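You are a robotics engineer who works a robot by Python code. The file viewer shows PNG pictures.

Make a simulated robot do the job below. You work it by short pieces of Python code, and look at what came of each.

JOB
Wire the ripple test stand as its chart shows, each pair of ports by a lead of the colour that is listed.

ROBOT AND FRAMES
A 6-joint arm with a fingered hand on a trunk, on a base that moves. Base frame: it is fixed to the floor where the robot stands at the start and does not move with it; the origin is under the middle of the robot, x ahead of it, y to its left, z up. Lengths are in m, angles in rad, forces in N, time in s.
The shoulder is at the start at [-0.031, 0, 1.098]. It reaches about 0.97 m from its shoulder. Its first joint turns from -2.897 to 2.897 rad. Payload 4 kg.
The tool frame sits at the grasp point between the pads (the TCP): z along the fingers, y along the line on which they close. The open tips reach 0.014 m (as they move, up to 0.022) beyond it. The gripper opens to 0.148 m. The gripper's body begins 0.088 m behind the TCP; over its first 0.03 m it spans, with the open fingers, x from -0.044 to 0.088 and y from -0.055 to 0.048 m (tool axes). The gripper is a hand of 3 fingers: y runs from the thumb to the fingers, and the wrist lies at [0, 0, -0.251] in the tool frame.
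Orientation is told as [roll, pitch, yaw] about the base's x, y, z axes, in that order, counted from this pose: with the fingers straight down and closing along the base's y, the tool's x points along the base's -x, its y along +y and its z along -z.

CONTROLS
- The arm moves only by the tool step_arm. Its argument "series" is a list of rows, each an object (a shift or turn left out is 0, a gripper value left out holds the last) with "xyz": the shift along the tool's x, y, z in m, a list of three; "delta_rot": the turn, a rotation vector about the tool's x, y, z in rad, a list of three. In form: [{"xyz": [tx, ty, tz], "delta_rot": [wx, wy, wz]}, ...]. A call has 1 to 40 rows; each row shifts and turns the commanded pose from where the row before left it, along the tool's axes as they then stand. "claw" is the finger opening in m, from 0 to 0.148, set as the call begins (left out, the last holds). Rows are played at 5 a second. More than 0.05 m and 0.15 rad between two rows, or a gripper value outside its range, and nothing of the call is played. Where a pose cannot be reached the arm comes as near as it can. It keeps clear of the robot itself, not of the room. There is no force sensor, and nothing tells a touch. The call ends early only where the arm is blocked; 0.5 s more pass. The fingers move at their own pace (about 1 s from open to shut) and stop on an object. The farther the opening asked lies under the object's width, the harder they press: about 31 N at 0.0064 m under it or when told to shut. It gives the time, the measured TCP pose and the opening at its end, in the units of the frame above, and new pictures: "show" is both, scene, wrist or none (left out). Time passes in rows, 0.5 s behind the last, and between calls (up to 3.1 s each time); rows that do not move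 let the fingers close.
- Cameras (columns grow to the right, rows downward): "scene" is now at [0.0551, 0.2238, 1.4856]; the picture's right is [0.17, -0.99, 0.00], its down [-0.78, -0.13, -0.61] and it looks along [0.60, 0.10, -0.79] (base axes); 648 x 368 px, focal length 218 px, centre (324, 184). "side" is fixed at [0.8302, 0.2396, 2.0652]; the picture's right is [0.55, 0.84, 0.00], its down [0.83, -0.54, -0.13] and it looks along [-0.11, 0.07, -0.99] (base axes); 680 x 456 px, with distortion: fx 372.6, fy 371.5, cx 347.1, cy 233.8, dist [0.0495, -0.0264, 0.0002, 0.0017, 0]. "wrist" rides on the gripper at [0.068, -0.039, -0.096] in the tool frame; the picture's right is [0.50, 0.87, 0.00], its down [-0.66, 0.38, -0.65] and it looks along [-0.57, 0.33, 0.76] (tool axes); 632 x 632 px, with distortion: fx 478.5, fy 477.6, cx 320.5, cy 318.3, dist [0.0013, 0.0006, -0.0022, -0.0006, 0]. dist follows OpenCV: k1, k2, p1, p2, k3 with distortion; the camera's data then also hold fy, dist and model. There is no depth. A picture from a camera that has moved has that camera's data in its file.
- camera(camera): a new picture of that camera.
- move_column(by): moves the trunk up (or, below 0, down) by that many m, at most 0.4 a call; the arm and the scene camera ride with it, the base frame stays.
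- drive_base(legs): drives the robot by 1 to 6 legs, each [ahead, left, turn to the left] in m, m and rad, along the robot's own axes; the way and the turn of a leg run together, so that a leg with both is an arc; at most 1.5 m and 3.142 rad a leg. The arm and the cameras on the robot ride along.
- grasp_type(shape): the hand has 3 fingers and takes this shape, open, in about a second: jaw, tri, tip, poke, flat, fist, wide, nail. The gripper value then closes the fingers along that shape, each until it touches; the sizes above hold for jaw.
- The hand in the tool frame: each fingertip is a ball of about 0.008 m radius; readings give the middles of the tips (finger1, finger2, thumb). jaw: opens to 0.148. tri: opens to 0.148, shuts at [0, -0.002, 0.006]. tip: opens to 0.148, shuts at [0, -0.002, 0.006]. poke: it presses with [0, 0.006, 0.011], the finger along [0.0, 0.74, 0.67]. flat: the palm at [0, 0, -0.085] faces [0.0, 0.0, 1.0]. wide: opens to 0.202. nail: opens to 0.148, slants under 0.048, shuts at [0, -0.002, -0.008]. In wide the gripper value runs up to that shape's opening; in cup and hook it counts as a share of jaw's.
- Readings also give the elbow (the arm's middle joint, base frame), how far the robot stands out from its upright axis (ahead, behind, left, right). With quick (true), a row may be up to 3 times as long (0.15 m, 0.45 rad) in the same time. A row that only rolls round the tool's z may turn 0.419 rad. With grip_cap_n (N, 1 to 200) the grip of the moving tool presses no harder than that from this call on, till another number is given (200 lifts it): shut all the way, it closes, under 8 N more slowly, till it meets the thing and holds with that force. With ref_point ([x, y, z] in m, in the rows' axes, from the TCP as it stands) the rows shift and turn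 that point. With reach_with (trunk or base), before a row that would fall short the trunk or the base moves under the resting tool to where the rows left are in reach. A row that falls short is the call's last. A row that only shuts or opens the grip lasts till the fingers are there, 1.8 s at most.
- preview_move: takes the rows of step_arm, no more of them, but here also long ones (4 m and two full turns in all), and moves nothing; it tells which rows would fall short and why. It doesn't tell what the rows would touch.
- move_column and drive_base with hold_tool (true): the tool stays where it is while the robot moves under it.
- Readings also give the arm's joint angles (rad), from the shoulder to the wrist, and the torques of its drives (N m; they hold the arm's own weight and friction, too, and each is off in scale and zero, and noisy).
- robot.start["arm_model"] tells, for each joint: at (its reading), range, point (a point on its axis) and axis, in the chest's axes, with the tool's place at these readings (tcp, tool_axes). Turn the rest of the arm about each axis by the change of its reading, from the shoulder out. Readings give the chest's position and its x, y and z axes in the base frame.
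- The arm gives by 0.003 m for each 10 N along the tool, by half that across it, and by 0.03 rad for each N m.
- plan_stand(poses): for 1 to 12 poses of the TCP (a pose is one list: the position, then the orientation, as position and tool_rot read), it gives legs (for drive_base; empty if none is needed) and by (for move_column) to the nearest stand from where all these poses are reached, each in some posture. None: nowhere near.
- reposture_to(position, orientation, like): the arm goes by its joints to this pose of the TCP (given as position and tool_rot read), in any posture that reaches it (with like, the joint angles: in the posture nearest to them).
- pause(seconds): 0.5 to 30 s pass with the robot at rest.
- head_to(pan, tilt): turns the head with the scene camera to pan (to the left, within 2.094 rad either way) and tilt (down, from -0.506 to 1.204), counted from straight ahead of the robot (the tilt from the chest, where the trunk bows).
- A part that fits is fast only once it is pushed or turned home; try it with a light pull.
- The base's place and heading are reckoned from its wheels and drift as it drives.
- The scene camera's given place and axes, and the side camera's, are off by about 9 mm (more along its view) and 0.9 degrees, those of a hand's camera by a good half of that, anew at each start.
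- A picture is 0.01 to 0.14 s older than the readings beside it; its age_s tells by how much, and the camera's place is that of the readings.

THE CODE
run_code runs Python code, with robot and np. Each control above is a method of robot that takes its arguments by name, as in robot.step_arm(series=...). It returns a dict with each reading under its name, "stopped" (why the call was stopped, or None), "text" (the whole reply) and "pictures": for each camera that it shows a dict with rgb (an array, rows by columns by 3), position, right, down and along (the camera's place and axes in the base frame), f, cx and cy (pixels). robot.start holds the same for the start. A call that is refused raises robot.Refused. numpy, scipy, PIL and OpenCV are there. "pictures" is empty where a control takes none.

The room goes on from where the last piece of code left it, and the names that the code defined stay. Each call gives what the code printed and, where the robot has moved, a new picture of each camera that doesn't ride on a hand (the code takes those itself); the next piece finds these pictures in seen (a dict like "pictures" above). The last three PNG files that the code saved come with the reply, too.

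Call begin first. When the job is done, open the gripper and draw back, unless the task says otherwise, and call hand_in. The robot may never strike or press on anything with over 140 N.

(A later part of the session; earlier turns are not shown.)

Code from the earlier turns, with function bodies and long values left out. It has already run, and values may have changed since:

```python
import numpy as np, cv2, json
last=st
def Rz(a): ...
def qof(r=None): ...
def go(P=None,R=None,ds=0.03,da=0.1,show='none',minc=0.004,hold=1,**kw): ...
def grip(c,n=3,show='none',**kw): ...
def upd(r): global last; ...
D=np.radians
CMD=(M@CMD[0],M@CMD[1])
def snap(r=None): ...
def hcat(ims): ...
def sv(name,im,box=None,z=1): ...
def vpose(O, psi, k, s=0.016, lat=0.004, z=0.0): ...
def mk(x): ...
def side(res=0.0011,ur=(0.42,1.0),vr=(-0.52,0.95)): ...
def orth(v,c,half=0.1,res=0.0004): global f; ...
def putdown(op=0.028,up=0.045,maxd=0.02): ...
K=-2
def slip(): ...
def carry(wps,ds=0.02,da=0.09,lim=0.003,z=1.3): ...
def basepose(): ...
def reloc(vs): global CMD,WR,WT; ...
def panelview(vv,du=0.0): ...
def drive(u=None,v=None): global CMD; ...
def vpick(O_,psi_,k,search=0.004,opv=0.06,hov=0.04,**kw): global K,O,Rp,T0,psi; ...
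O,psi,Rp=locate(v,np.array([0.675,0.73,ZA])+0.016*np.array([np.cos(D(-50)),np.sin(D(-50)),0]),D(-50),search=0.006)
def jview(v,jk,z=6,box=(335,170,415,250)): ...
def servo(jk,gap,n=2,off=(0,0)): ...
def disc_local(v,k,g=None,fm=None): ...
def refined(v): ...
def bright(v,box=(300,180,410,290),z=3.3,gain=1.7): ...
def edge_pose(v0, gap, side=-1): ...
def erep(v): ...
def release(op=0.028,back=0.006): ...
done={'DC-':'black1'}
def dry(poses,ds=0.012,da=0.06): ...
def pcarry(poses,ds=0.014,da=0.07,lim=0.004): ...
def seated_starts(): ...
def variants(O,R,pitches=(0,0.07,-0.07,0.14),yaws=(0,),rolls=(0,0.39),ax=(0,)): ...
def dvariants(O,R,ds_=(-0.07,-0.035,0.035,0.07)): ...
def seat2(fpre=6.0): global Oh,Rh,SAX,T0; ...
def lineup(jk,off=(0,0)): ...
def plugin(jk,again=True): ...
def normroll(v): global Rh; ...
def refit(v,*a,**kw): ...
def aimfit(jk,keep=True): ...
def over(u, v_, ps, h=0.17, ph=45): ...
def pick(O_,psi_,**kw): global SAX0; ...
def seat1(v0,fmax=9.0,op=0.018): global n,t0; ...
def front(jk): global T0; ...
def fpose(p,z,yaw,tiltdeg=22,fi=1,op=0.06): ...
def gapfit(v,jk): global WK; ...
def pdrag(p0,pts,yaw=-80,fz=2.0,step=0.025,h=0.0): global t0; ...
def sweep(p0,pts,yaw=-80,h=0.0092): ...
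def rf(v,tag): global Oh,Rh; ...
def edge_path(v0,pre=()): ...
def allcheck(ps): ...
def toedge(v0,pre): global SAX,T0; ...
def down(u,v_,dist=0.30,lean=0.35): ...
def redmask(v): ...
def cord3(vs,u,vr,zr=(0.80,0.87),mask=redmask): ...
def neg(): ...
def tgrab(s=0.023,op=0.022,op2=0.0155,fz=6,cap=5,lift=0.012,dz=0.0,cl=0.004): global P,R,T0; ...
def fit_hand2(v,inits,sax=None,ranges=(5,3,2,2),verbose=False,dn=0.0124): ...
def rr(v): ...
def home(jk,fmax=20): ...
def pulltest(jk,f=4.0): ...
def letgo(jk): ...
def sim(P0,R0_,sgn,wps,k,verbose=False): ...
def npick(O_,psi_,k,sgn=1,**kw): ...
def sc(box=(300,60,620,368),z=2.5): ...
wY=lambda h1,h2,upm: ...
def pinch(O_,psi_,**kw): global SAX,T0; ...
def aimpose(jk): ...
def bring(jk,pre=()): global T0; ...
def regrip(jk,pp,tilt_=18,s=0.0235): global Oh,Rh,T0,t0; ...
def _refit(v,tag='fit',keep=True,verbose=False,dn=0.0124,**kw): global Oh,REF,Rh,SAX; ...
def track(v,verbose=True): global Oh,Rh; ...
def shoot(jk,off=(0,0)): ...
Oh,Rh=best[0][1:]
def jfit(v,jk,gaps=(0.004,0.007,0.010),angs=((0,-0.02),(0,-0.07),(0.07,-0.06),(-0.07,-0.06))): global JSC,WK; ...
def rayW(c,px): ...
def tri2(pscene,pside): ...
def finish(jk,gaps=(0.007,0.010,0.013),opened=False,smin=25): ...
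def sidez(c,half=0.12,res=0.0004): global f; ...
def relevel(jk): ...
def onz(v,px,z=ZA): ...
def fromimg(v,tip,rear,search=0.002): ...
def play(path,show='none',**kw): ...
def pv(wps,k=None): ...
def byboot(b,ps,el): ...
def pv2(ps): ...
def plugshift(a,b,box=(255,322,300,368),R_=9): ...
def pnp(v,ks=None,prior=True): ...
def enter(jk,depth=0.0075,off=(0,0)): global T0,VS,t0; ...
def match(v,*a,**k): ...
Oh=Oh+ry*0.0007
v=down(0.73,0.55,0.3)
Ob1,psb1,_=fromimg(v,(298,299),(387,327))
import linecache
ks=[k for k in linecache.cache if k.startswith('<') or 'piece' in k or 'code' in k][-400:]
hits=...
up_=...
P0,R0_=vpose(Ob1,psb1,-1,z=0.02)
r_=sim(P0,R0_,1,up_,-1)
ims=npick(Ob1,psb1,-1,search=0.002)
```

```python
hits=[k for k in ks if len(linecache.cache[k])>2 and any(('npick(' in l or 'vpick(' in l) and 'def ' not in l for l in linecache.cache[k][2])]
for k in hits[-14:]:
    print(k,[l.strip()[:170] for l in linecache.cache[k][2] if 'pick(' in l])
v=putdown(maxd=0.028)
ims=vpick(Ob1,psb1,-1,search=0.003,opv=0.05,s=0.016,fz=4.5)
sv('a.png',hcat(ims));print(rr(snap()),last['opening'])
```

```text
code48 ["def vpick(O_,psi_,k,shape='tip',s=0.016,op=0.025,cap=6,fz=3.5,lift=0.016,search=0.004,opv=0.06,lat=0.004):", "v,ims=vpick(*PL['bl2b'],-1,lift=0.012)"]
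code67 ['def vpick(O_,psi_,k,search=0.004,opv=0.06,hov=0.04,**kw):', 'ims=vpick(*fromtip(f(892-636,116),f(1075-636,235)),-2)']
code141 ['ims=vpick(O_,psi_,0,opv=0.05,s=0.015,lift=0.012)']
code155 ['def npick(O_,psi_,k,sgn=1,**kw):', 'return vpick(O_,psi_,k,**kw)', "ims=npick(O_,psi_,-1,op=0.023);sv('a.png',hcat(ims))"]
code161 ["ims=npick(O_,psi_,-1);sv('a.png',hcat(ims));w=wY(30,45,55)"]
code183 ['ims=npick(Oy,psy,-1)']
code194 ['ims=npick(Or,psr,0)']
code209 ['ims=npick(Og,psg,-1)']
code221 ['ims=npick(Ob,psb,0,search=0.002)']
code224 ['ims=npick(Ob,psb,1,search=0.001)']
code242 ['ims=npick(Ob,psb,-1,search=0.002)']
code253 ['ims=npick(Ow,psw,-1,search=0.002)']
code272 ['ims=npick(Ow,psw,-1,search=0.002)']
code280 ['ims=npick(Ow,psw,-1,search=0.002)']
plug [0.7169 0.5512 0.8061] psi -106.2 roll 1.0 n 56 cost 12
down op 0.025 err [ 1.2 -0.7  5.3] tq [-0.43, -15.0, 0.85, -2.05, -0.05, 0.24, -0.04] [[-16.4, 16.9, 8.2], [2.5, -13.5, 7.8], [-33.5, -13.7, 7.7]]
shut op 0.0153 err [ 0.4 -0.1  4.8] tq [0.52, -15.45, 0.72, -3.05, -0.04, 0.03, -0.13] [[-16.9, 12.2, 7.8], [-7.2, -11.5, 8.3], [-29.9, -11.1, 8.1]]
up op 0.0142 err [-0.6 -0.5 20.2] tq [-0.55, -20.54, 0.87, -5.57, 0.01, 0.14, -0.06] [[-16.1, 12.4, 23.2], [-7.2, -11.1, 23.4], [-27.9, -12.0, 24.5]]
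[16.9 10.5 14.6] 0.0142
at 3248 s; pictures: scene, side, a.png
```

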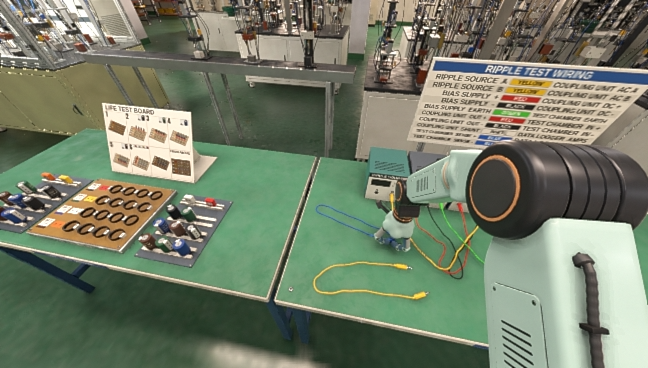

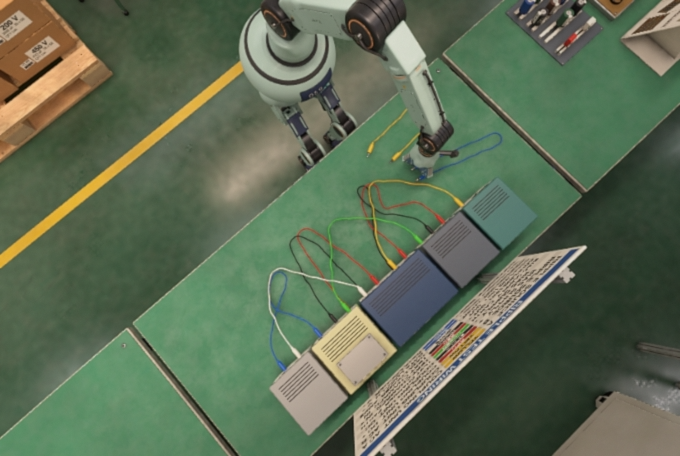

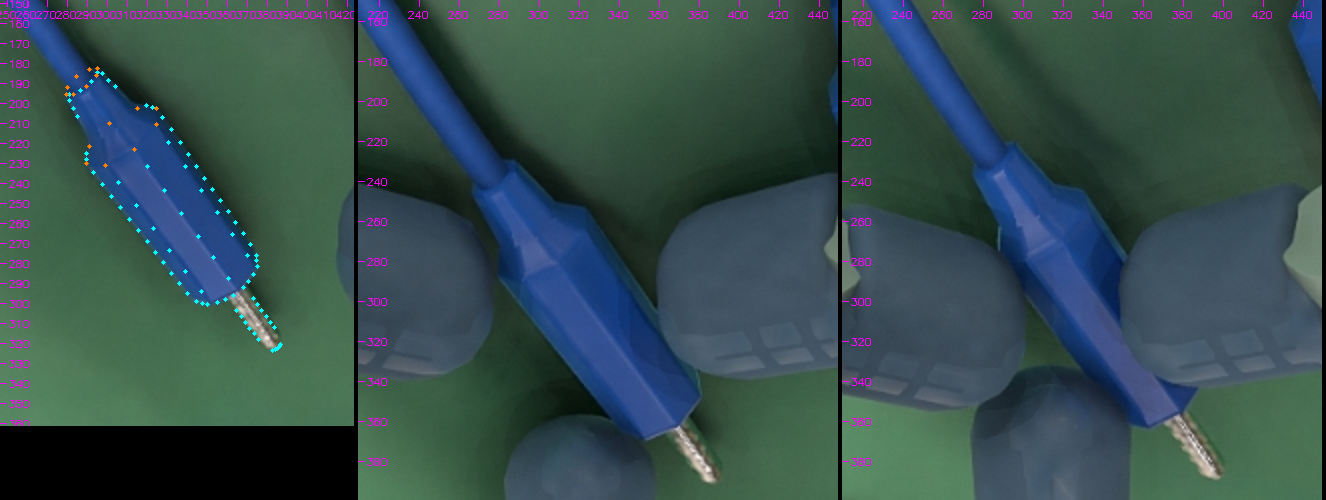

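```python
O_,ps_=O.copy(),psi
v=putdown(maxd=0.028)
ims=vpick(O_,ps_,0,search=0.003,opv=0.05,s=0.015)
sv('a.png',hcat(ims));print(rr(snap()),last['opening'])
```

```text
plug [0.7177 0.5496 0.8064] psi -104.9 roll -2.0 n 56 cost 11
down op 0.0253 err [ 0.9 -1.5 -1. ] tq [-0.16, -18.17, 0.97, -4.02, -0.05, -0.18, -0.09] [[-30.8, 16.1, 1.4], [4.6, 15.1, 1.5], [-13.7, -14.0, 1.3]]
shut op 0.0163 err [ 1.5 -1.  -1.6] tq [-0.25, -19.12, 1.06, -4.83, -0.08, -0.12, -0.09] [[-26.6, 12.8, 1.6], [-3.9, 12.5, 0.9], [-14.4, -10.6, 1.0]]
up op 0.016 err [ 1.4 -2.5 16.8] tq [-0.16, -20.95, 0.75, -5.55, -0.04, 0.0, -0.14] [[-25.1, 13.6, 19.1], [-1.4, 12.6, 20.8], [-12.9, -10.3, 19.4]]
[14.3 13.3 16.3] 0.016
at 3269 s; pictures: scene, side, a.png
```

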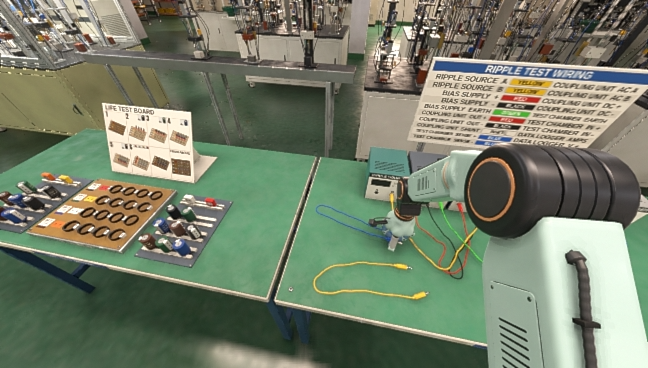

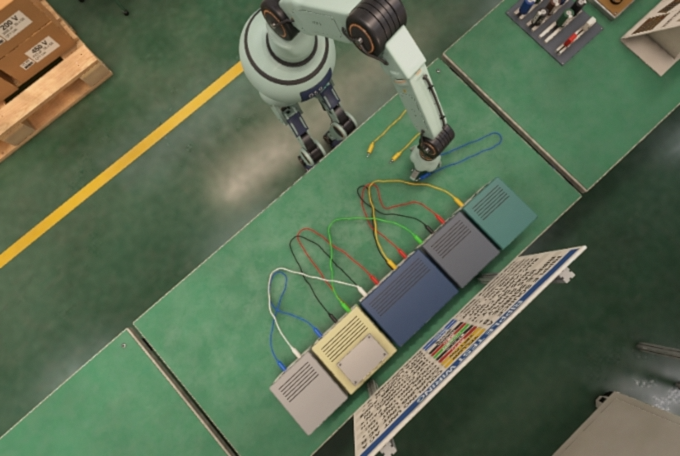

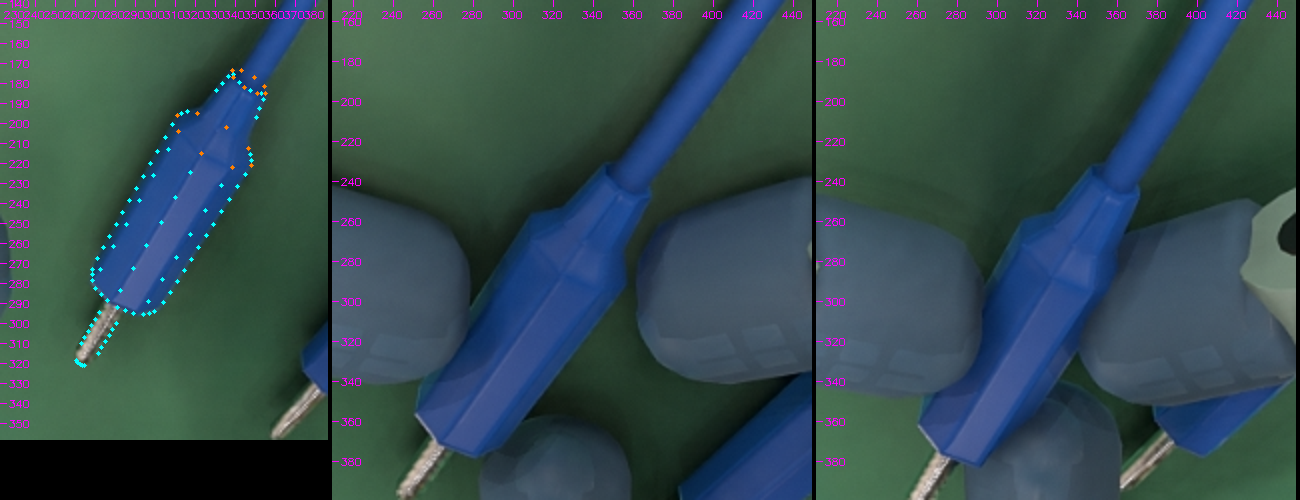

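```python
print(sim(CMD[0],CMD[1],1,up_,K));pv(up_[:6])
ims=carry(up_[:3],ds=0.014,da=0.07);S=[sc((260,150,480,340),2.5)]
if slip()<0.003: ims+=carry(up_[3:5],ds=0.011,da=0.07);S.append(sc((260,150,480,340),2.5))
if slip()<0.003: ims+=carry(up_[5:6],ds=0.007,da=0.07);upd(robot.pause(seconds=1));S.append(sc((260,150,480,340),2.5))
sv('b.png',hcat(S));sv('a.png',hcat(ims[1::2]))
```

```text
{'m': 0.65, 'sing': 0.52, 'head': 0.18, 'dq': 0.24, 'cl': 0.145}
24 every row is in reach
fingertips at the last pose, as now bent (base frame): [[0.602, 0.846, 1.515], [0.612, 0.854, 1.534], [0.621, 0.832, 1.524]]
[0.72 0.6  0.89] slip 1.0 op 0.016 q [-0.27  0.61  1.57 -0.28  0.88  0.43]
[0.74 0.68 1.  ] slip 1.0 op 0.016 q [-0.54  0.5   1.51 -0.67  1.06  0.26]
[0.77 0.75 1.14] slip 1.0 op 0.016 q [-0.66  0.27  1.61 -0.99  0.83 -0.1 ]
[0.8  0.76 1.3 ] slip 1.0 op 0.016 q [-0.52  0.09  1.49 -0.51  0.52 -1.04]
[0.81 0.74 1.42] slip 1.0 op 0.016 q [-0.41  0.14  1.06  0.    0.84 -1.66]
[0.77 0.71 1.52] slip 1.3 op 0.016 q [-0.37  0.17  0.68  0.04  1.19 -1.68]
at 3288 s; pictures: scene, side, b.png, a.png
```

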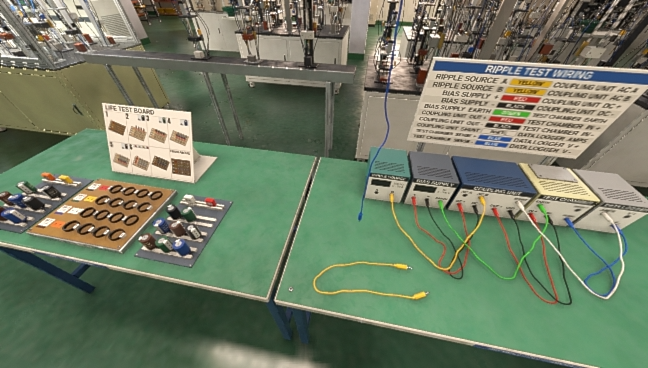

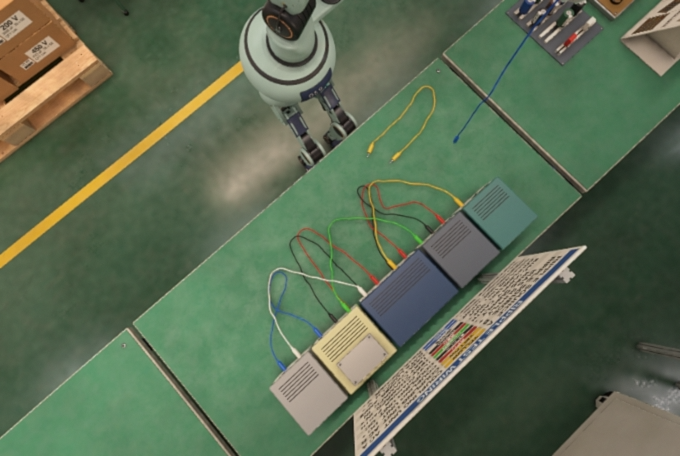

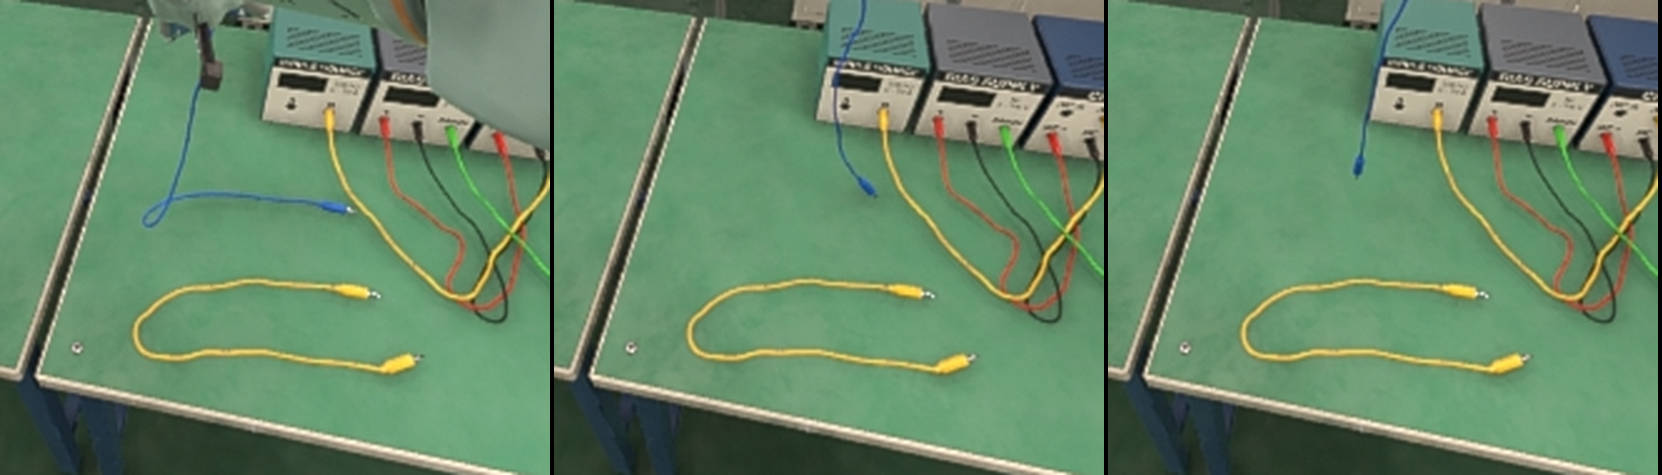

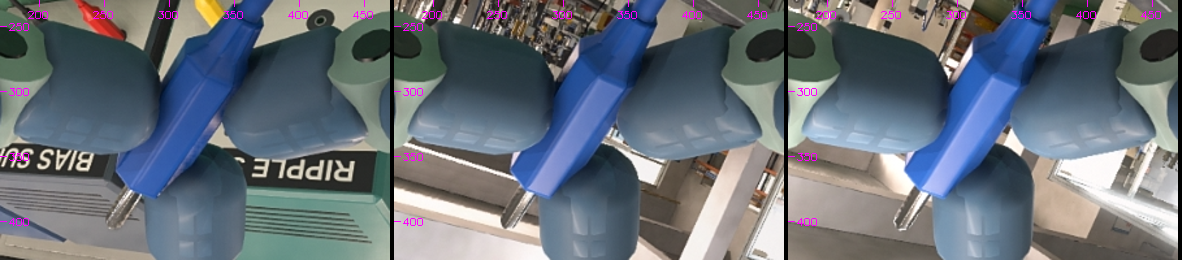

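```python
tr_=[((0.70,0.60,1.54),15,55),((0.63,0.42,1.54),0,55)];pv(tr_)
ims=carry(tr_,ds=0.011,da=0.06)
assert slip()<0.003
drive(0.21,-0.10);HEAD=np.array([basepose()[0]+0.06,basepose()[1]+0.23,1.50])
upd(robot.pause(seconds=2));print(CMD[0],slip(),qof().round(2));sv('a.png',ims[-1])
```

```text
7 every row is in reach
fingertips at the last pose, as now bent (base frame): [[0.524, 0.541, 1.535], [0.538, 0.543, 1.555], [0.536, 0.52, 1.545]]
[0.7  0.6  1.54] slip 1.3 op 0.016 q [-0.19 -0.12  0.99  0.06  1.16 -1.67]
[0.63 0.42 1.54] slip 1.3 op 0.016 q [ 0.5  -0.29  1.19  0.48  1.23 -1.99]
base [ 0.21  -0.093 -0.008]
[ 0.6312 -0.1758  1.539 ] 0.0013000000000000008 [ 0.5  -0.29  1.19  0.48  1.23 -1.99]
at 3305 s; pictures: scene, side, a.png
```

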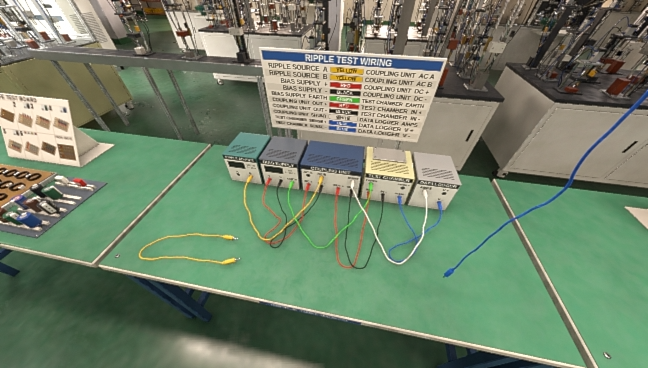

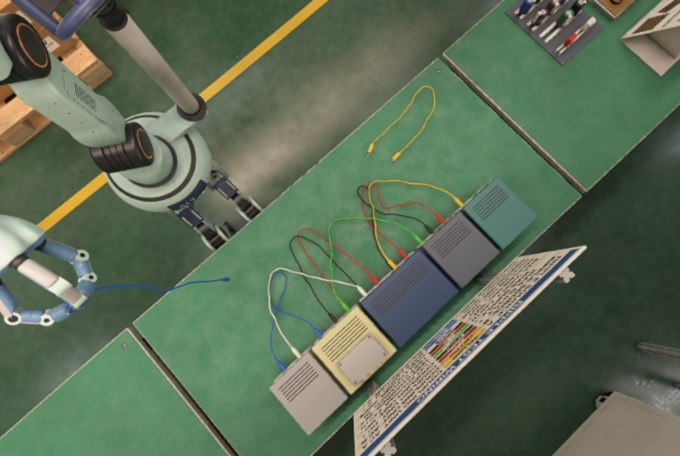

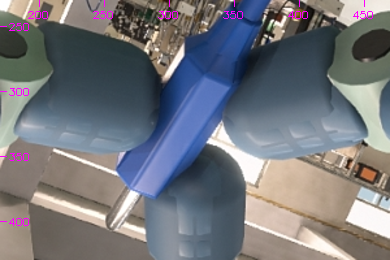

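```python
h_=tri2((445,277),(230,280));off=h_-CMD[0];print(h_,off)
for h0 in (0,-15,-30):
    o_=Rz(D(h0))@off;uu=0.60-o_[0];v0=-0.405-o_[1];zt=0.80-off[2]
    dn_=[((uu,v0,zt+0.04),h0,55),((uu,v0,zt-0.005),h0,55),((uu,v0+0.085,zt-0.08),h0,55),((uu,v0+0.20,zt-0.20),h0,55),((0.665,-0.13,1.17),-25,48),((0.72,-0.13,1.07),-50,38),((0.735,-0.21,0.965),-75,25),((0.74,-0.30,0.885),-85,10),((0.74,-0.335,0.825),-88,0)]
    print(h0,round(uu,3),round(v0,3),round(zt,3),sim(CMD[0],CMD[1],1,dn_,K));pv(dn_[:5])
```

```text
[ 0.5908 -0.1661  0.8433] [-0.0404  0.0096 -0.6957]
0 0.64 -0.415 1.496 {'m': 0.37, 'sing': 0.33, 'head': 0.2, 'dq': 0.55, 'cl': 0.14}
17 every row is in reach
fingertips at the last pose, as now bent (base frame): [[0.672, 0.013, 1.167], [0.687, 0.009, 1.185], [0.674, -0.011, 1.176]]
-15 0.637 -0.425 1.496 {'m': 0.38, 'sing': 0.38, 'head': 0.2, 'dq': 0.34, 'cl': 0.14}
17 every row is in reach
fingertips at the last pose, as now bent (base frame): [[0.672, 0.014, 1.167], [0.687, 0.009, 1.185], [0.674, -0.01, 1.176]]
-30 0.63 -0.434 1.496 {'m': 0.38, 'sing': 0.52, 'head': 0.21, 'dq': 0.2, 'cl': 0.14}
18 every row is in reach
fingertips at the last pose, as now bent (base frame): [[0.672, 0.014, 1.167], [0.687, 0.009, 1.185], [0.674, -0.01, 1.176]]
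at 3307 s; pictures: scene, side
```

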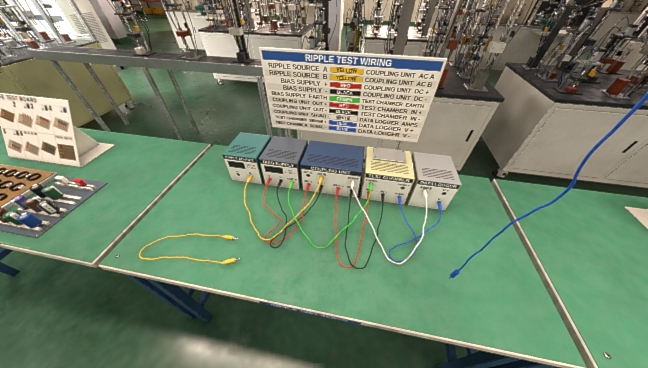

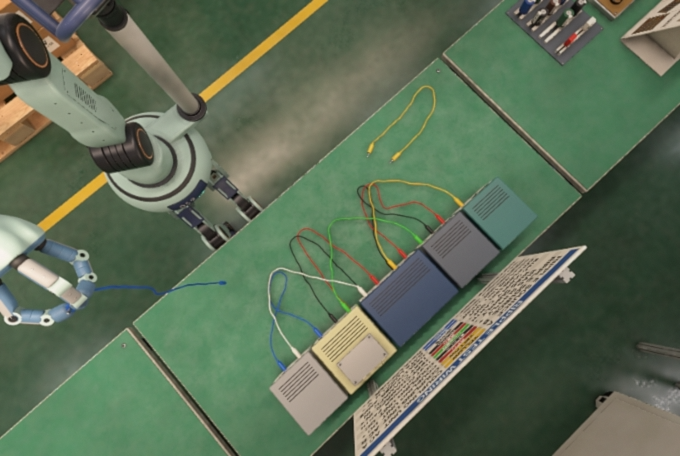

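```python
h0=-15;uu,v0,zt=0.637,-0.42,1.496
dn_=[((uu,v0,zt+0.04),h0,55),((uu,v0,zt-0.008),h0,55),((uu,v0+0.085,zt-0.08),h0,55),((uu,v0+0.20,zt-0.20),h0,55),((0.665,-0.13,1.17),-25,48),((0.72,-0.13,1.07),-50,38),((0.735,-0.21,0.965),-75,25),((0.74,-0.30,0.885),-85,10),((0.74,-0.335,0.825),-88,0)]
ims=carry(dn_[:1],ds=0.011,da=0.06);upd(robot.pause(seconds=4));S=[sc((380,160,648,368),2.3)]
assert slip()<0.003
ims+=carry(dn_[1:3],ds=0.010);S.append(sc((380,160,648,368),2.3))
ims+=carry(dn_[3:5],ds=0.013);S.append(sc((380,160,648,368),2.3))
sv('b.png',hcat(S))
```

```text
[ 0.64 -0.42  1.54] slip 1.3 op 0.016 q [ 1.02  0.1   0.8   0.71  1.35 -2.13]
[ 0.64 -0.42  1.49] slip 1.3 op 0.016 q [ 1.   -0.01  1.11  0.74  1.19 -2.26]
[ 0.64 -0.34  1.42] slip 1.3 op 0.016 q [ 0.8  -0.27  1.58  0.66  0.9  -2.25]
[ 0.64 -0.22  1.3 ] slip 1.3 op 0.016 q [ 0.36 -0.46  2.07  0.27  0.44 -1.83]
[ 0.66 -0.13  1.17] slip 1.3 op 0.016 q [-0.15 -0.26  2.19 -1.    0.52 -0.24]
at 3327 s; pictures: scene, side, b.png
```

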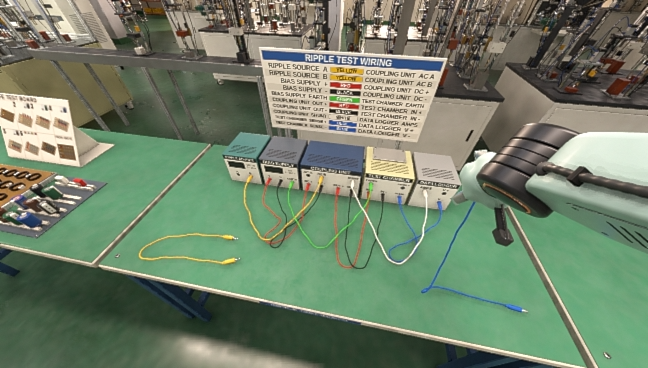

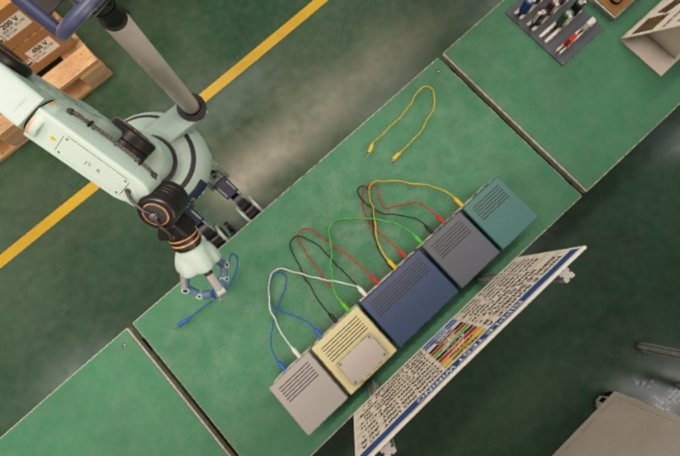

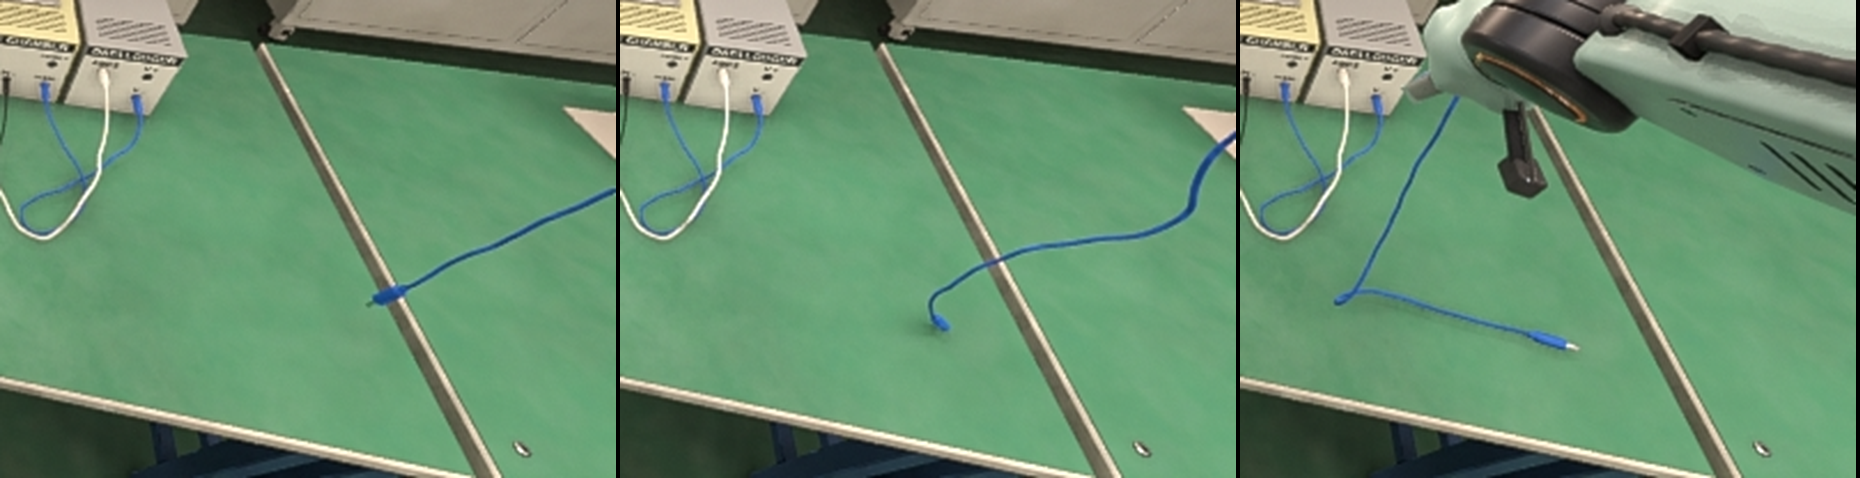

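```python
ws=[((0.69,-0.11,1.17),-70,40),((0.71,-0.09,1.15),-120,30),((0.72,-0.08,1.12),-150,25)]
print(sim(CMD[0],CMD[1],1,ws,K));pv(ws)
S=[]
for w in ws:
    ims=carry([w],ds=0.012,da=0.08);S.append(sidez((0.62,-0.22),0.22,0.0008))
    if slip()>0.003: break
sv('b.png',hcat(S))
```

```text
{'m': 0.13, 'sing': 0.65, 'head': 0.21, 'dq': 0.13, 'cl': 0.229}
16 every row is in reach
fingertips at the last pose, as now bent (base frame): [[0.744, 0.068, 1.123], [0.727, 0.054, 1.133], [0.72, 0.078, 1.128]]
[ 0.69 -0.11  1.17] slip 1.3 op 0.016 q [-0.32  0.13  1.66 -0.78  1.28  0.22]
[ 0.71 -0.09  1.15] slip 1.3 op 0.016 q [-0.2   0.49  1.07 -0.42  1.78  0.71]
[ 0.72 -0.08  1.12] slip 1.3 op 0.016 q [-0.11  0.61  0.9  -0.19  1.88  1.14]
at 3336 s; pictures: scene, side, b.png
```

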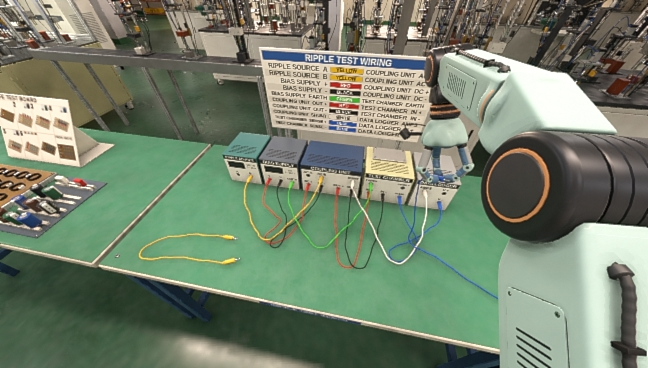

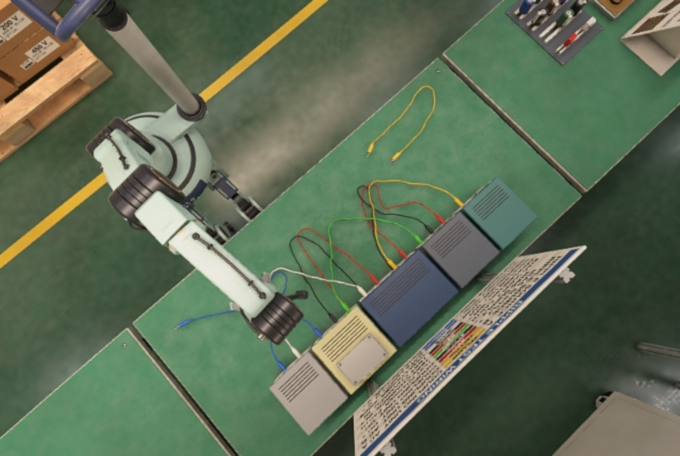

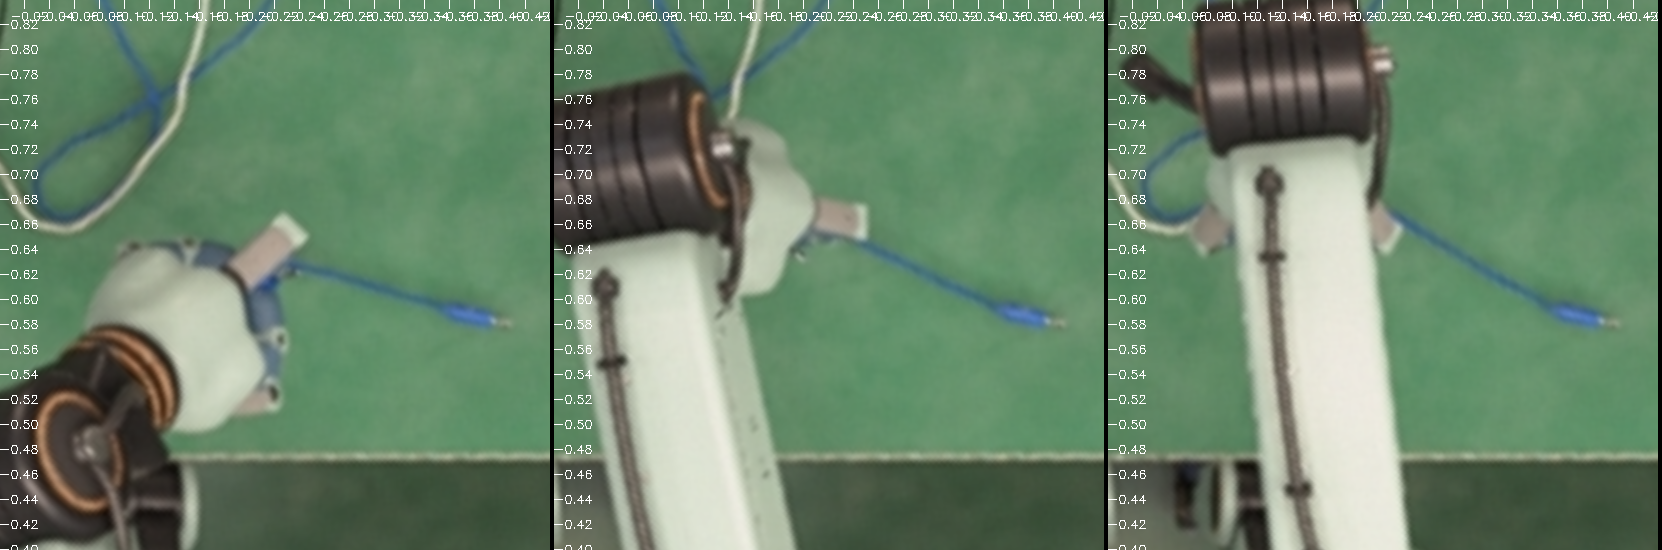

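```python
ws=[((0.75,-0.12,1.04),-135,22),((0.77,-0.20,0.955),-115,15),((0.772,-0.285,0.885),-102,8),((0.77,-0.335,0.826),-95,0)]
print(sim(CMD[0],CMD[1],1,ws,K));pv(ws)
S=[]
for w in ws:
    ims=carry([w],ds=0.011,da=0.07);S.append(sc((370,180,560,330),2.4))
    if slip()>0.003: break
sv('b.png',hcat(S))
```

```text
{'m': 0.13, 'sing': 0.91, 'head': 0.33, 'dq': 0.12, 'cl': 0.103}
10 every row is in reach
fingertips at the last pose, as now bent (base frame): [[0.834, -0.163, 0.834], [0.836, -0.187, 0.834], [0.813, -0.178, 0.834]]
[ 0.75 -0.12  1.04] slip 1.3 op 0.016 q [-0.07  0.64  1.07 -0.26  1.57  0.89]
[ 0.77 -0.2   0.96] slip 1.3 op 0.016 q [ 0.08  0.65  1.26 -0.25  1.17  0.46]
[ 0.77 -0.28  0.88] slip 1.3 op 0.016 q [ 0.26  0.75  1.29 -0.12  0.95  0.01]
[ 0.77 -0.34  0.83] slip 1.3 op 0.016 q [ 0.39  0.9   1.19  0.07  0.92 -0.35]
at 3346 s; pictures: scene, side, b.png
```

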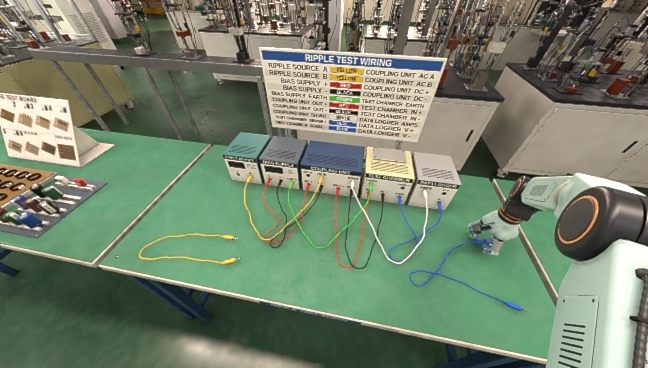

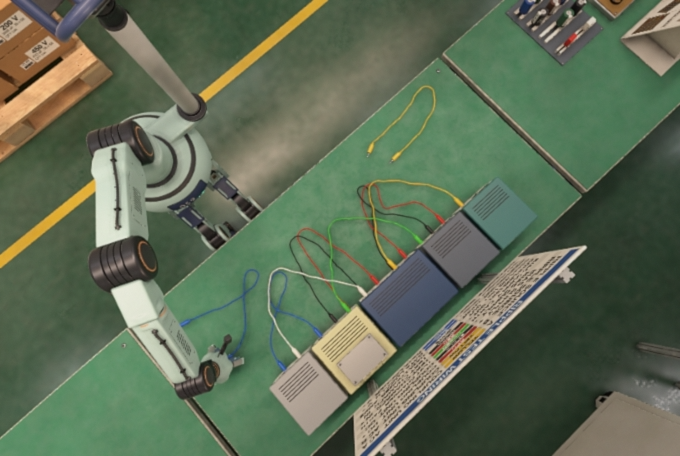

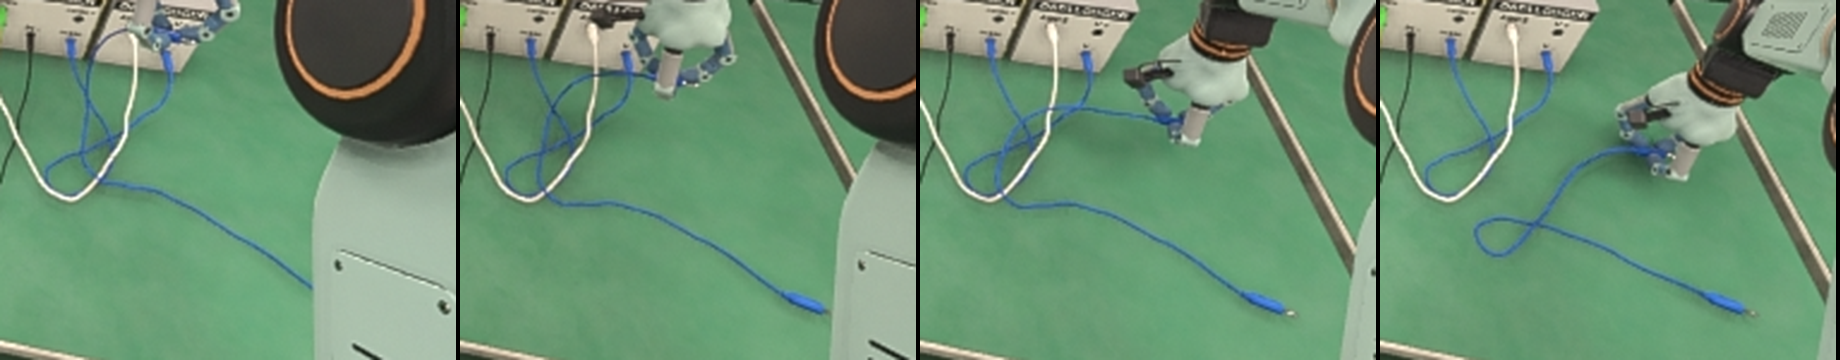

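```python
ws=[((0.775,-0.33,0.825),-70,0)]
ims=carry(ws,ds=0.011,da=0.07)
v=putdown(maxd=0.028)
go(CMD[0]+[-0.03,0,0.12]);grip(0.14,n=2,grip_cap_n=200)
reloc([panelview(-0.22),panelview(-0.06)])
v=down(0.68,-0.30,0.33)
sv('a.png',hcat([v['rgb'],orth(v,(0.68,-0.28),0.18,0.00057)]))
```

```text
[ 0.78 -0.33  0.82] slip 1.3 op 0.016 q [ 0.38  0.9   1.18  0.07  0.92 -0.78]
reloc [['S+', 'V+'], ['S+', 'V+']] [ 4.5 -2.4  0.3 -4.4] rms 0.21 base [ 0.215 -0.092 -0.012]
at 3371 s; pictures: scene, side, a.png
```

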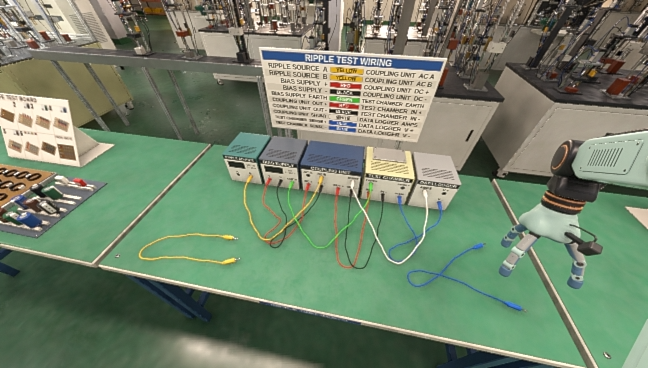

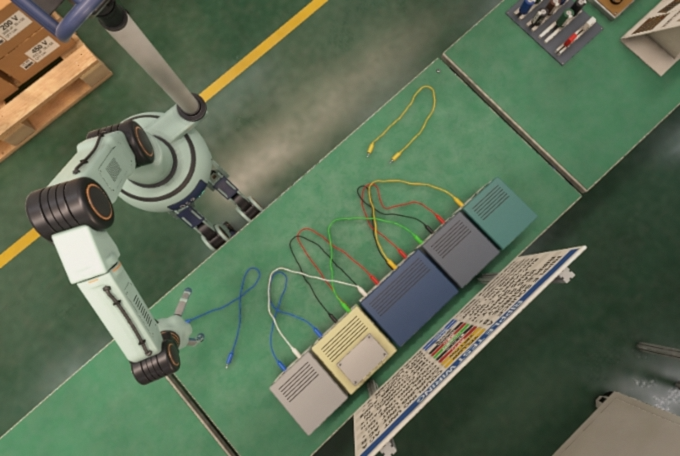

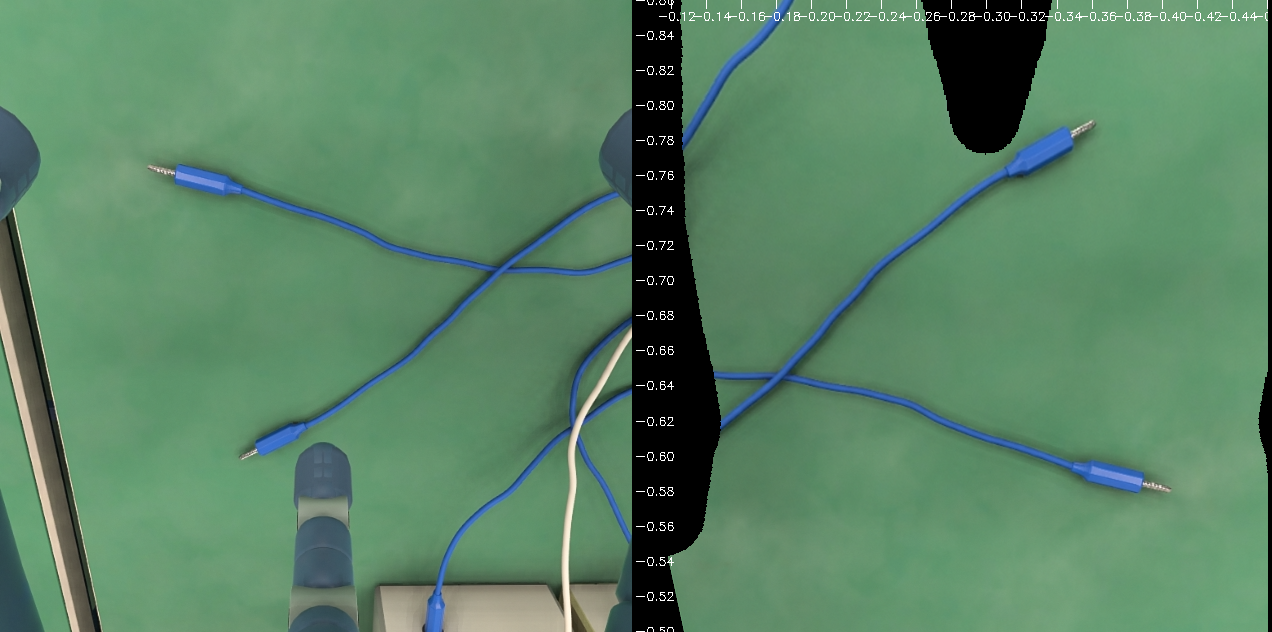

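```python
Ob1,psb1,_=fromimg(v,(240,458),(306,426));Ob2,psb2,_=fromimg(v,(148,167),(241,190))
v,ims=pinch(Ob1,psb1,search=0.003)
sv('a.png',hcat(ims));print(Oh,Rh[:,0],last['opening'],qof().round(2))
```

```text
plug [ 0.7821 -0.3458  0.8058] psi -61.1 roll -13.0 n 57 cost 36
plug [ 0.5852 -0.3873  0.8059] psi -103.6 roll 6.0 n 56 cost 10
plug [ 0.7806 -0.346   0.8062] psi -60.7 roll 1.0 n 56 cost 13
down op 0.0148 err [1.8 0.2 0.2] tq [1.14, -15.32, 0.78, -0.55, 0.44, 0.86, -0.13] [[-9.2, 1.5, 21.3], [-22.3, -10.8, 2.8], [-23.3, 13.4, 3.3]]
shut op 0.0123 err [ 2.7 -0.2 -2.1] tq [1.99, -13.99, 0.77, 0.47, 0.78, 0.98, -0.21] [[-16.8, 1.6, 13.1], [-20.3, -10.7, 2.1], [-22.5, 13.1, 3.3]]
r [ 5.7 14.1 12.1]
held op 0.0127 tip [13.4  4.1 41.1] x [-2.4  1.4 -0.6 -4.9  0.3  4. ] world psi,elev [-56.6  -0.3] n 26 c 14.4 tips [[-15.0, -2.6, 17.4], [-23.0, -12.5, 2.5], [-22.3, 12.3, 4.4]]
SAX0 -20.1
r [ 9.4 13.5 14.7]
[0.0039 0.0001 0.0263] [0.5262 0.224  0.8203] 0.0135 [ 0.1   0.81  1.81  1.22 -0.77  0.63]
at 3401 s; pictures: scene, side, a.png
```

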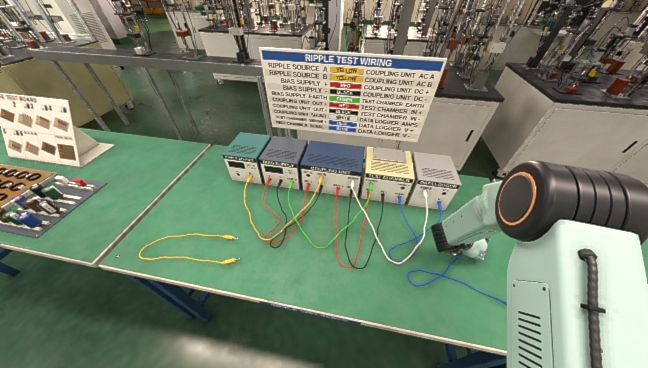

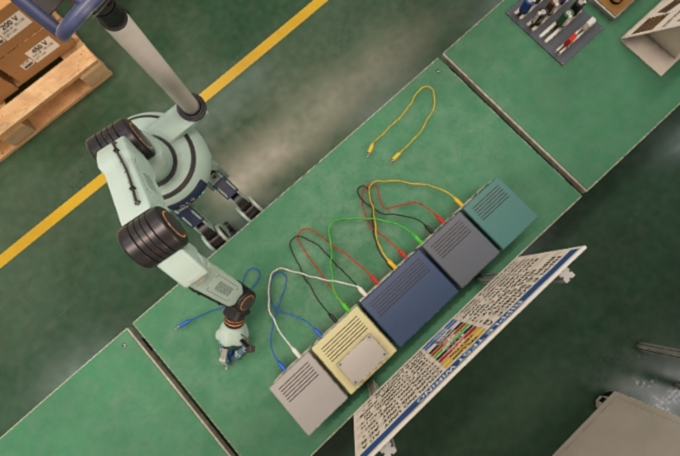

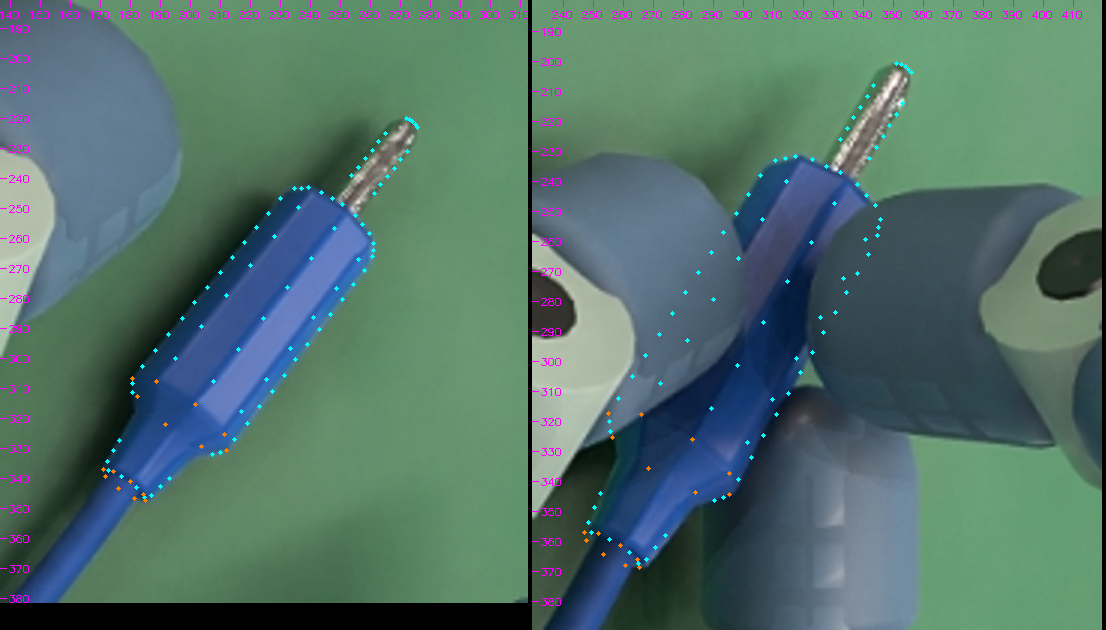

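```python
v,i=bring('S+',[([0.80,-0.348,0.855],-52),([0.825,-0.29,0.90],-38),([0.832,-0.21,0.93],-22),([0.83,-0.13,0.935],-8),([0.822,-0.078,0.915],0)])
i2=relevel('S+');sv('a.png',hcat([i,i2]));sv('b.png',side())
```

```text
{'ok': True, 'margin': 0.353, 'dq': 0.049, 'q': array([-0.12,  0.52,  2.21,  0.23, -0.72,  0.96]), 'sing': 0.59, 'table': 0.0206, 'box': 0.0938, 'chart': 0.2856}
[ 0.774 -0.315  0.867] r [ 9.4 13.8 13.3] 0.0136
[ 0.792 -0.265  0.912] r [ 9.4 13.8 13.3] 0.0136
[ 0.793 -0.195  0.942] r [ 9.4 14.7 13.3] 0.0136
[ 0.789 -0.124  0.947] r [ 9.4 14.6 13.3] 0.0133
[ 0.78  -0.078  0.927] r [ 9.4 14.6 13.3] 0.0132
[ 0.775 -0.064  0.899] r [ 9.4 14.6 13.3] 0.0132
fit score 23.5 alt [] tip [15.4  6.  39.8] tilt 39.7 world [1.2 4.7] tips [[-14.1, -0.9, 17.2], [-23.2, -12.4, 3.3], [-22.3, 12.3, 4.7]]
fit score 23.4 alt [] tip [15.8  6.2 39.4] tilt 40.6 world [0.  0.8] tips [[-13.8, -0.8, 17.1], [-23.1, -12.5, 3.4], [-22.2, 12.3, 4.6]]
at 3412 s; pictures: scene, side, a.png, b.png
```

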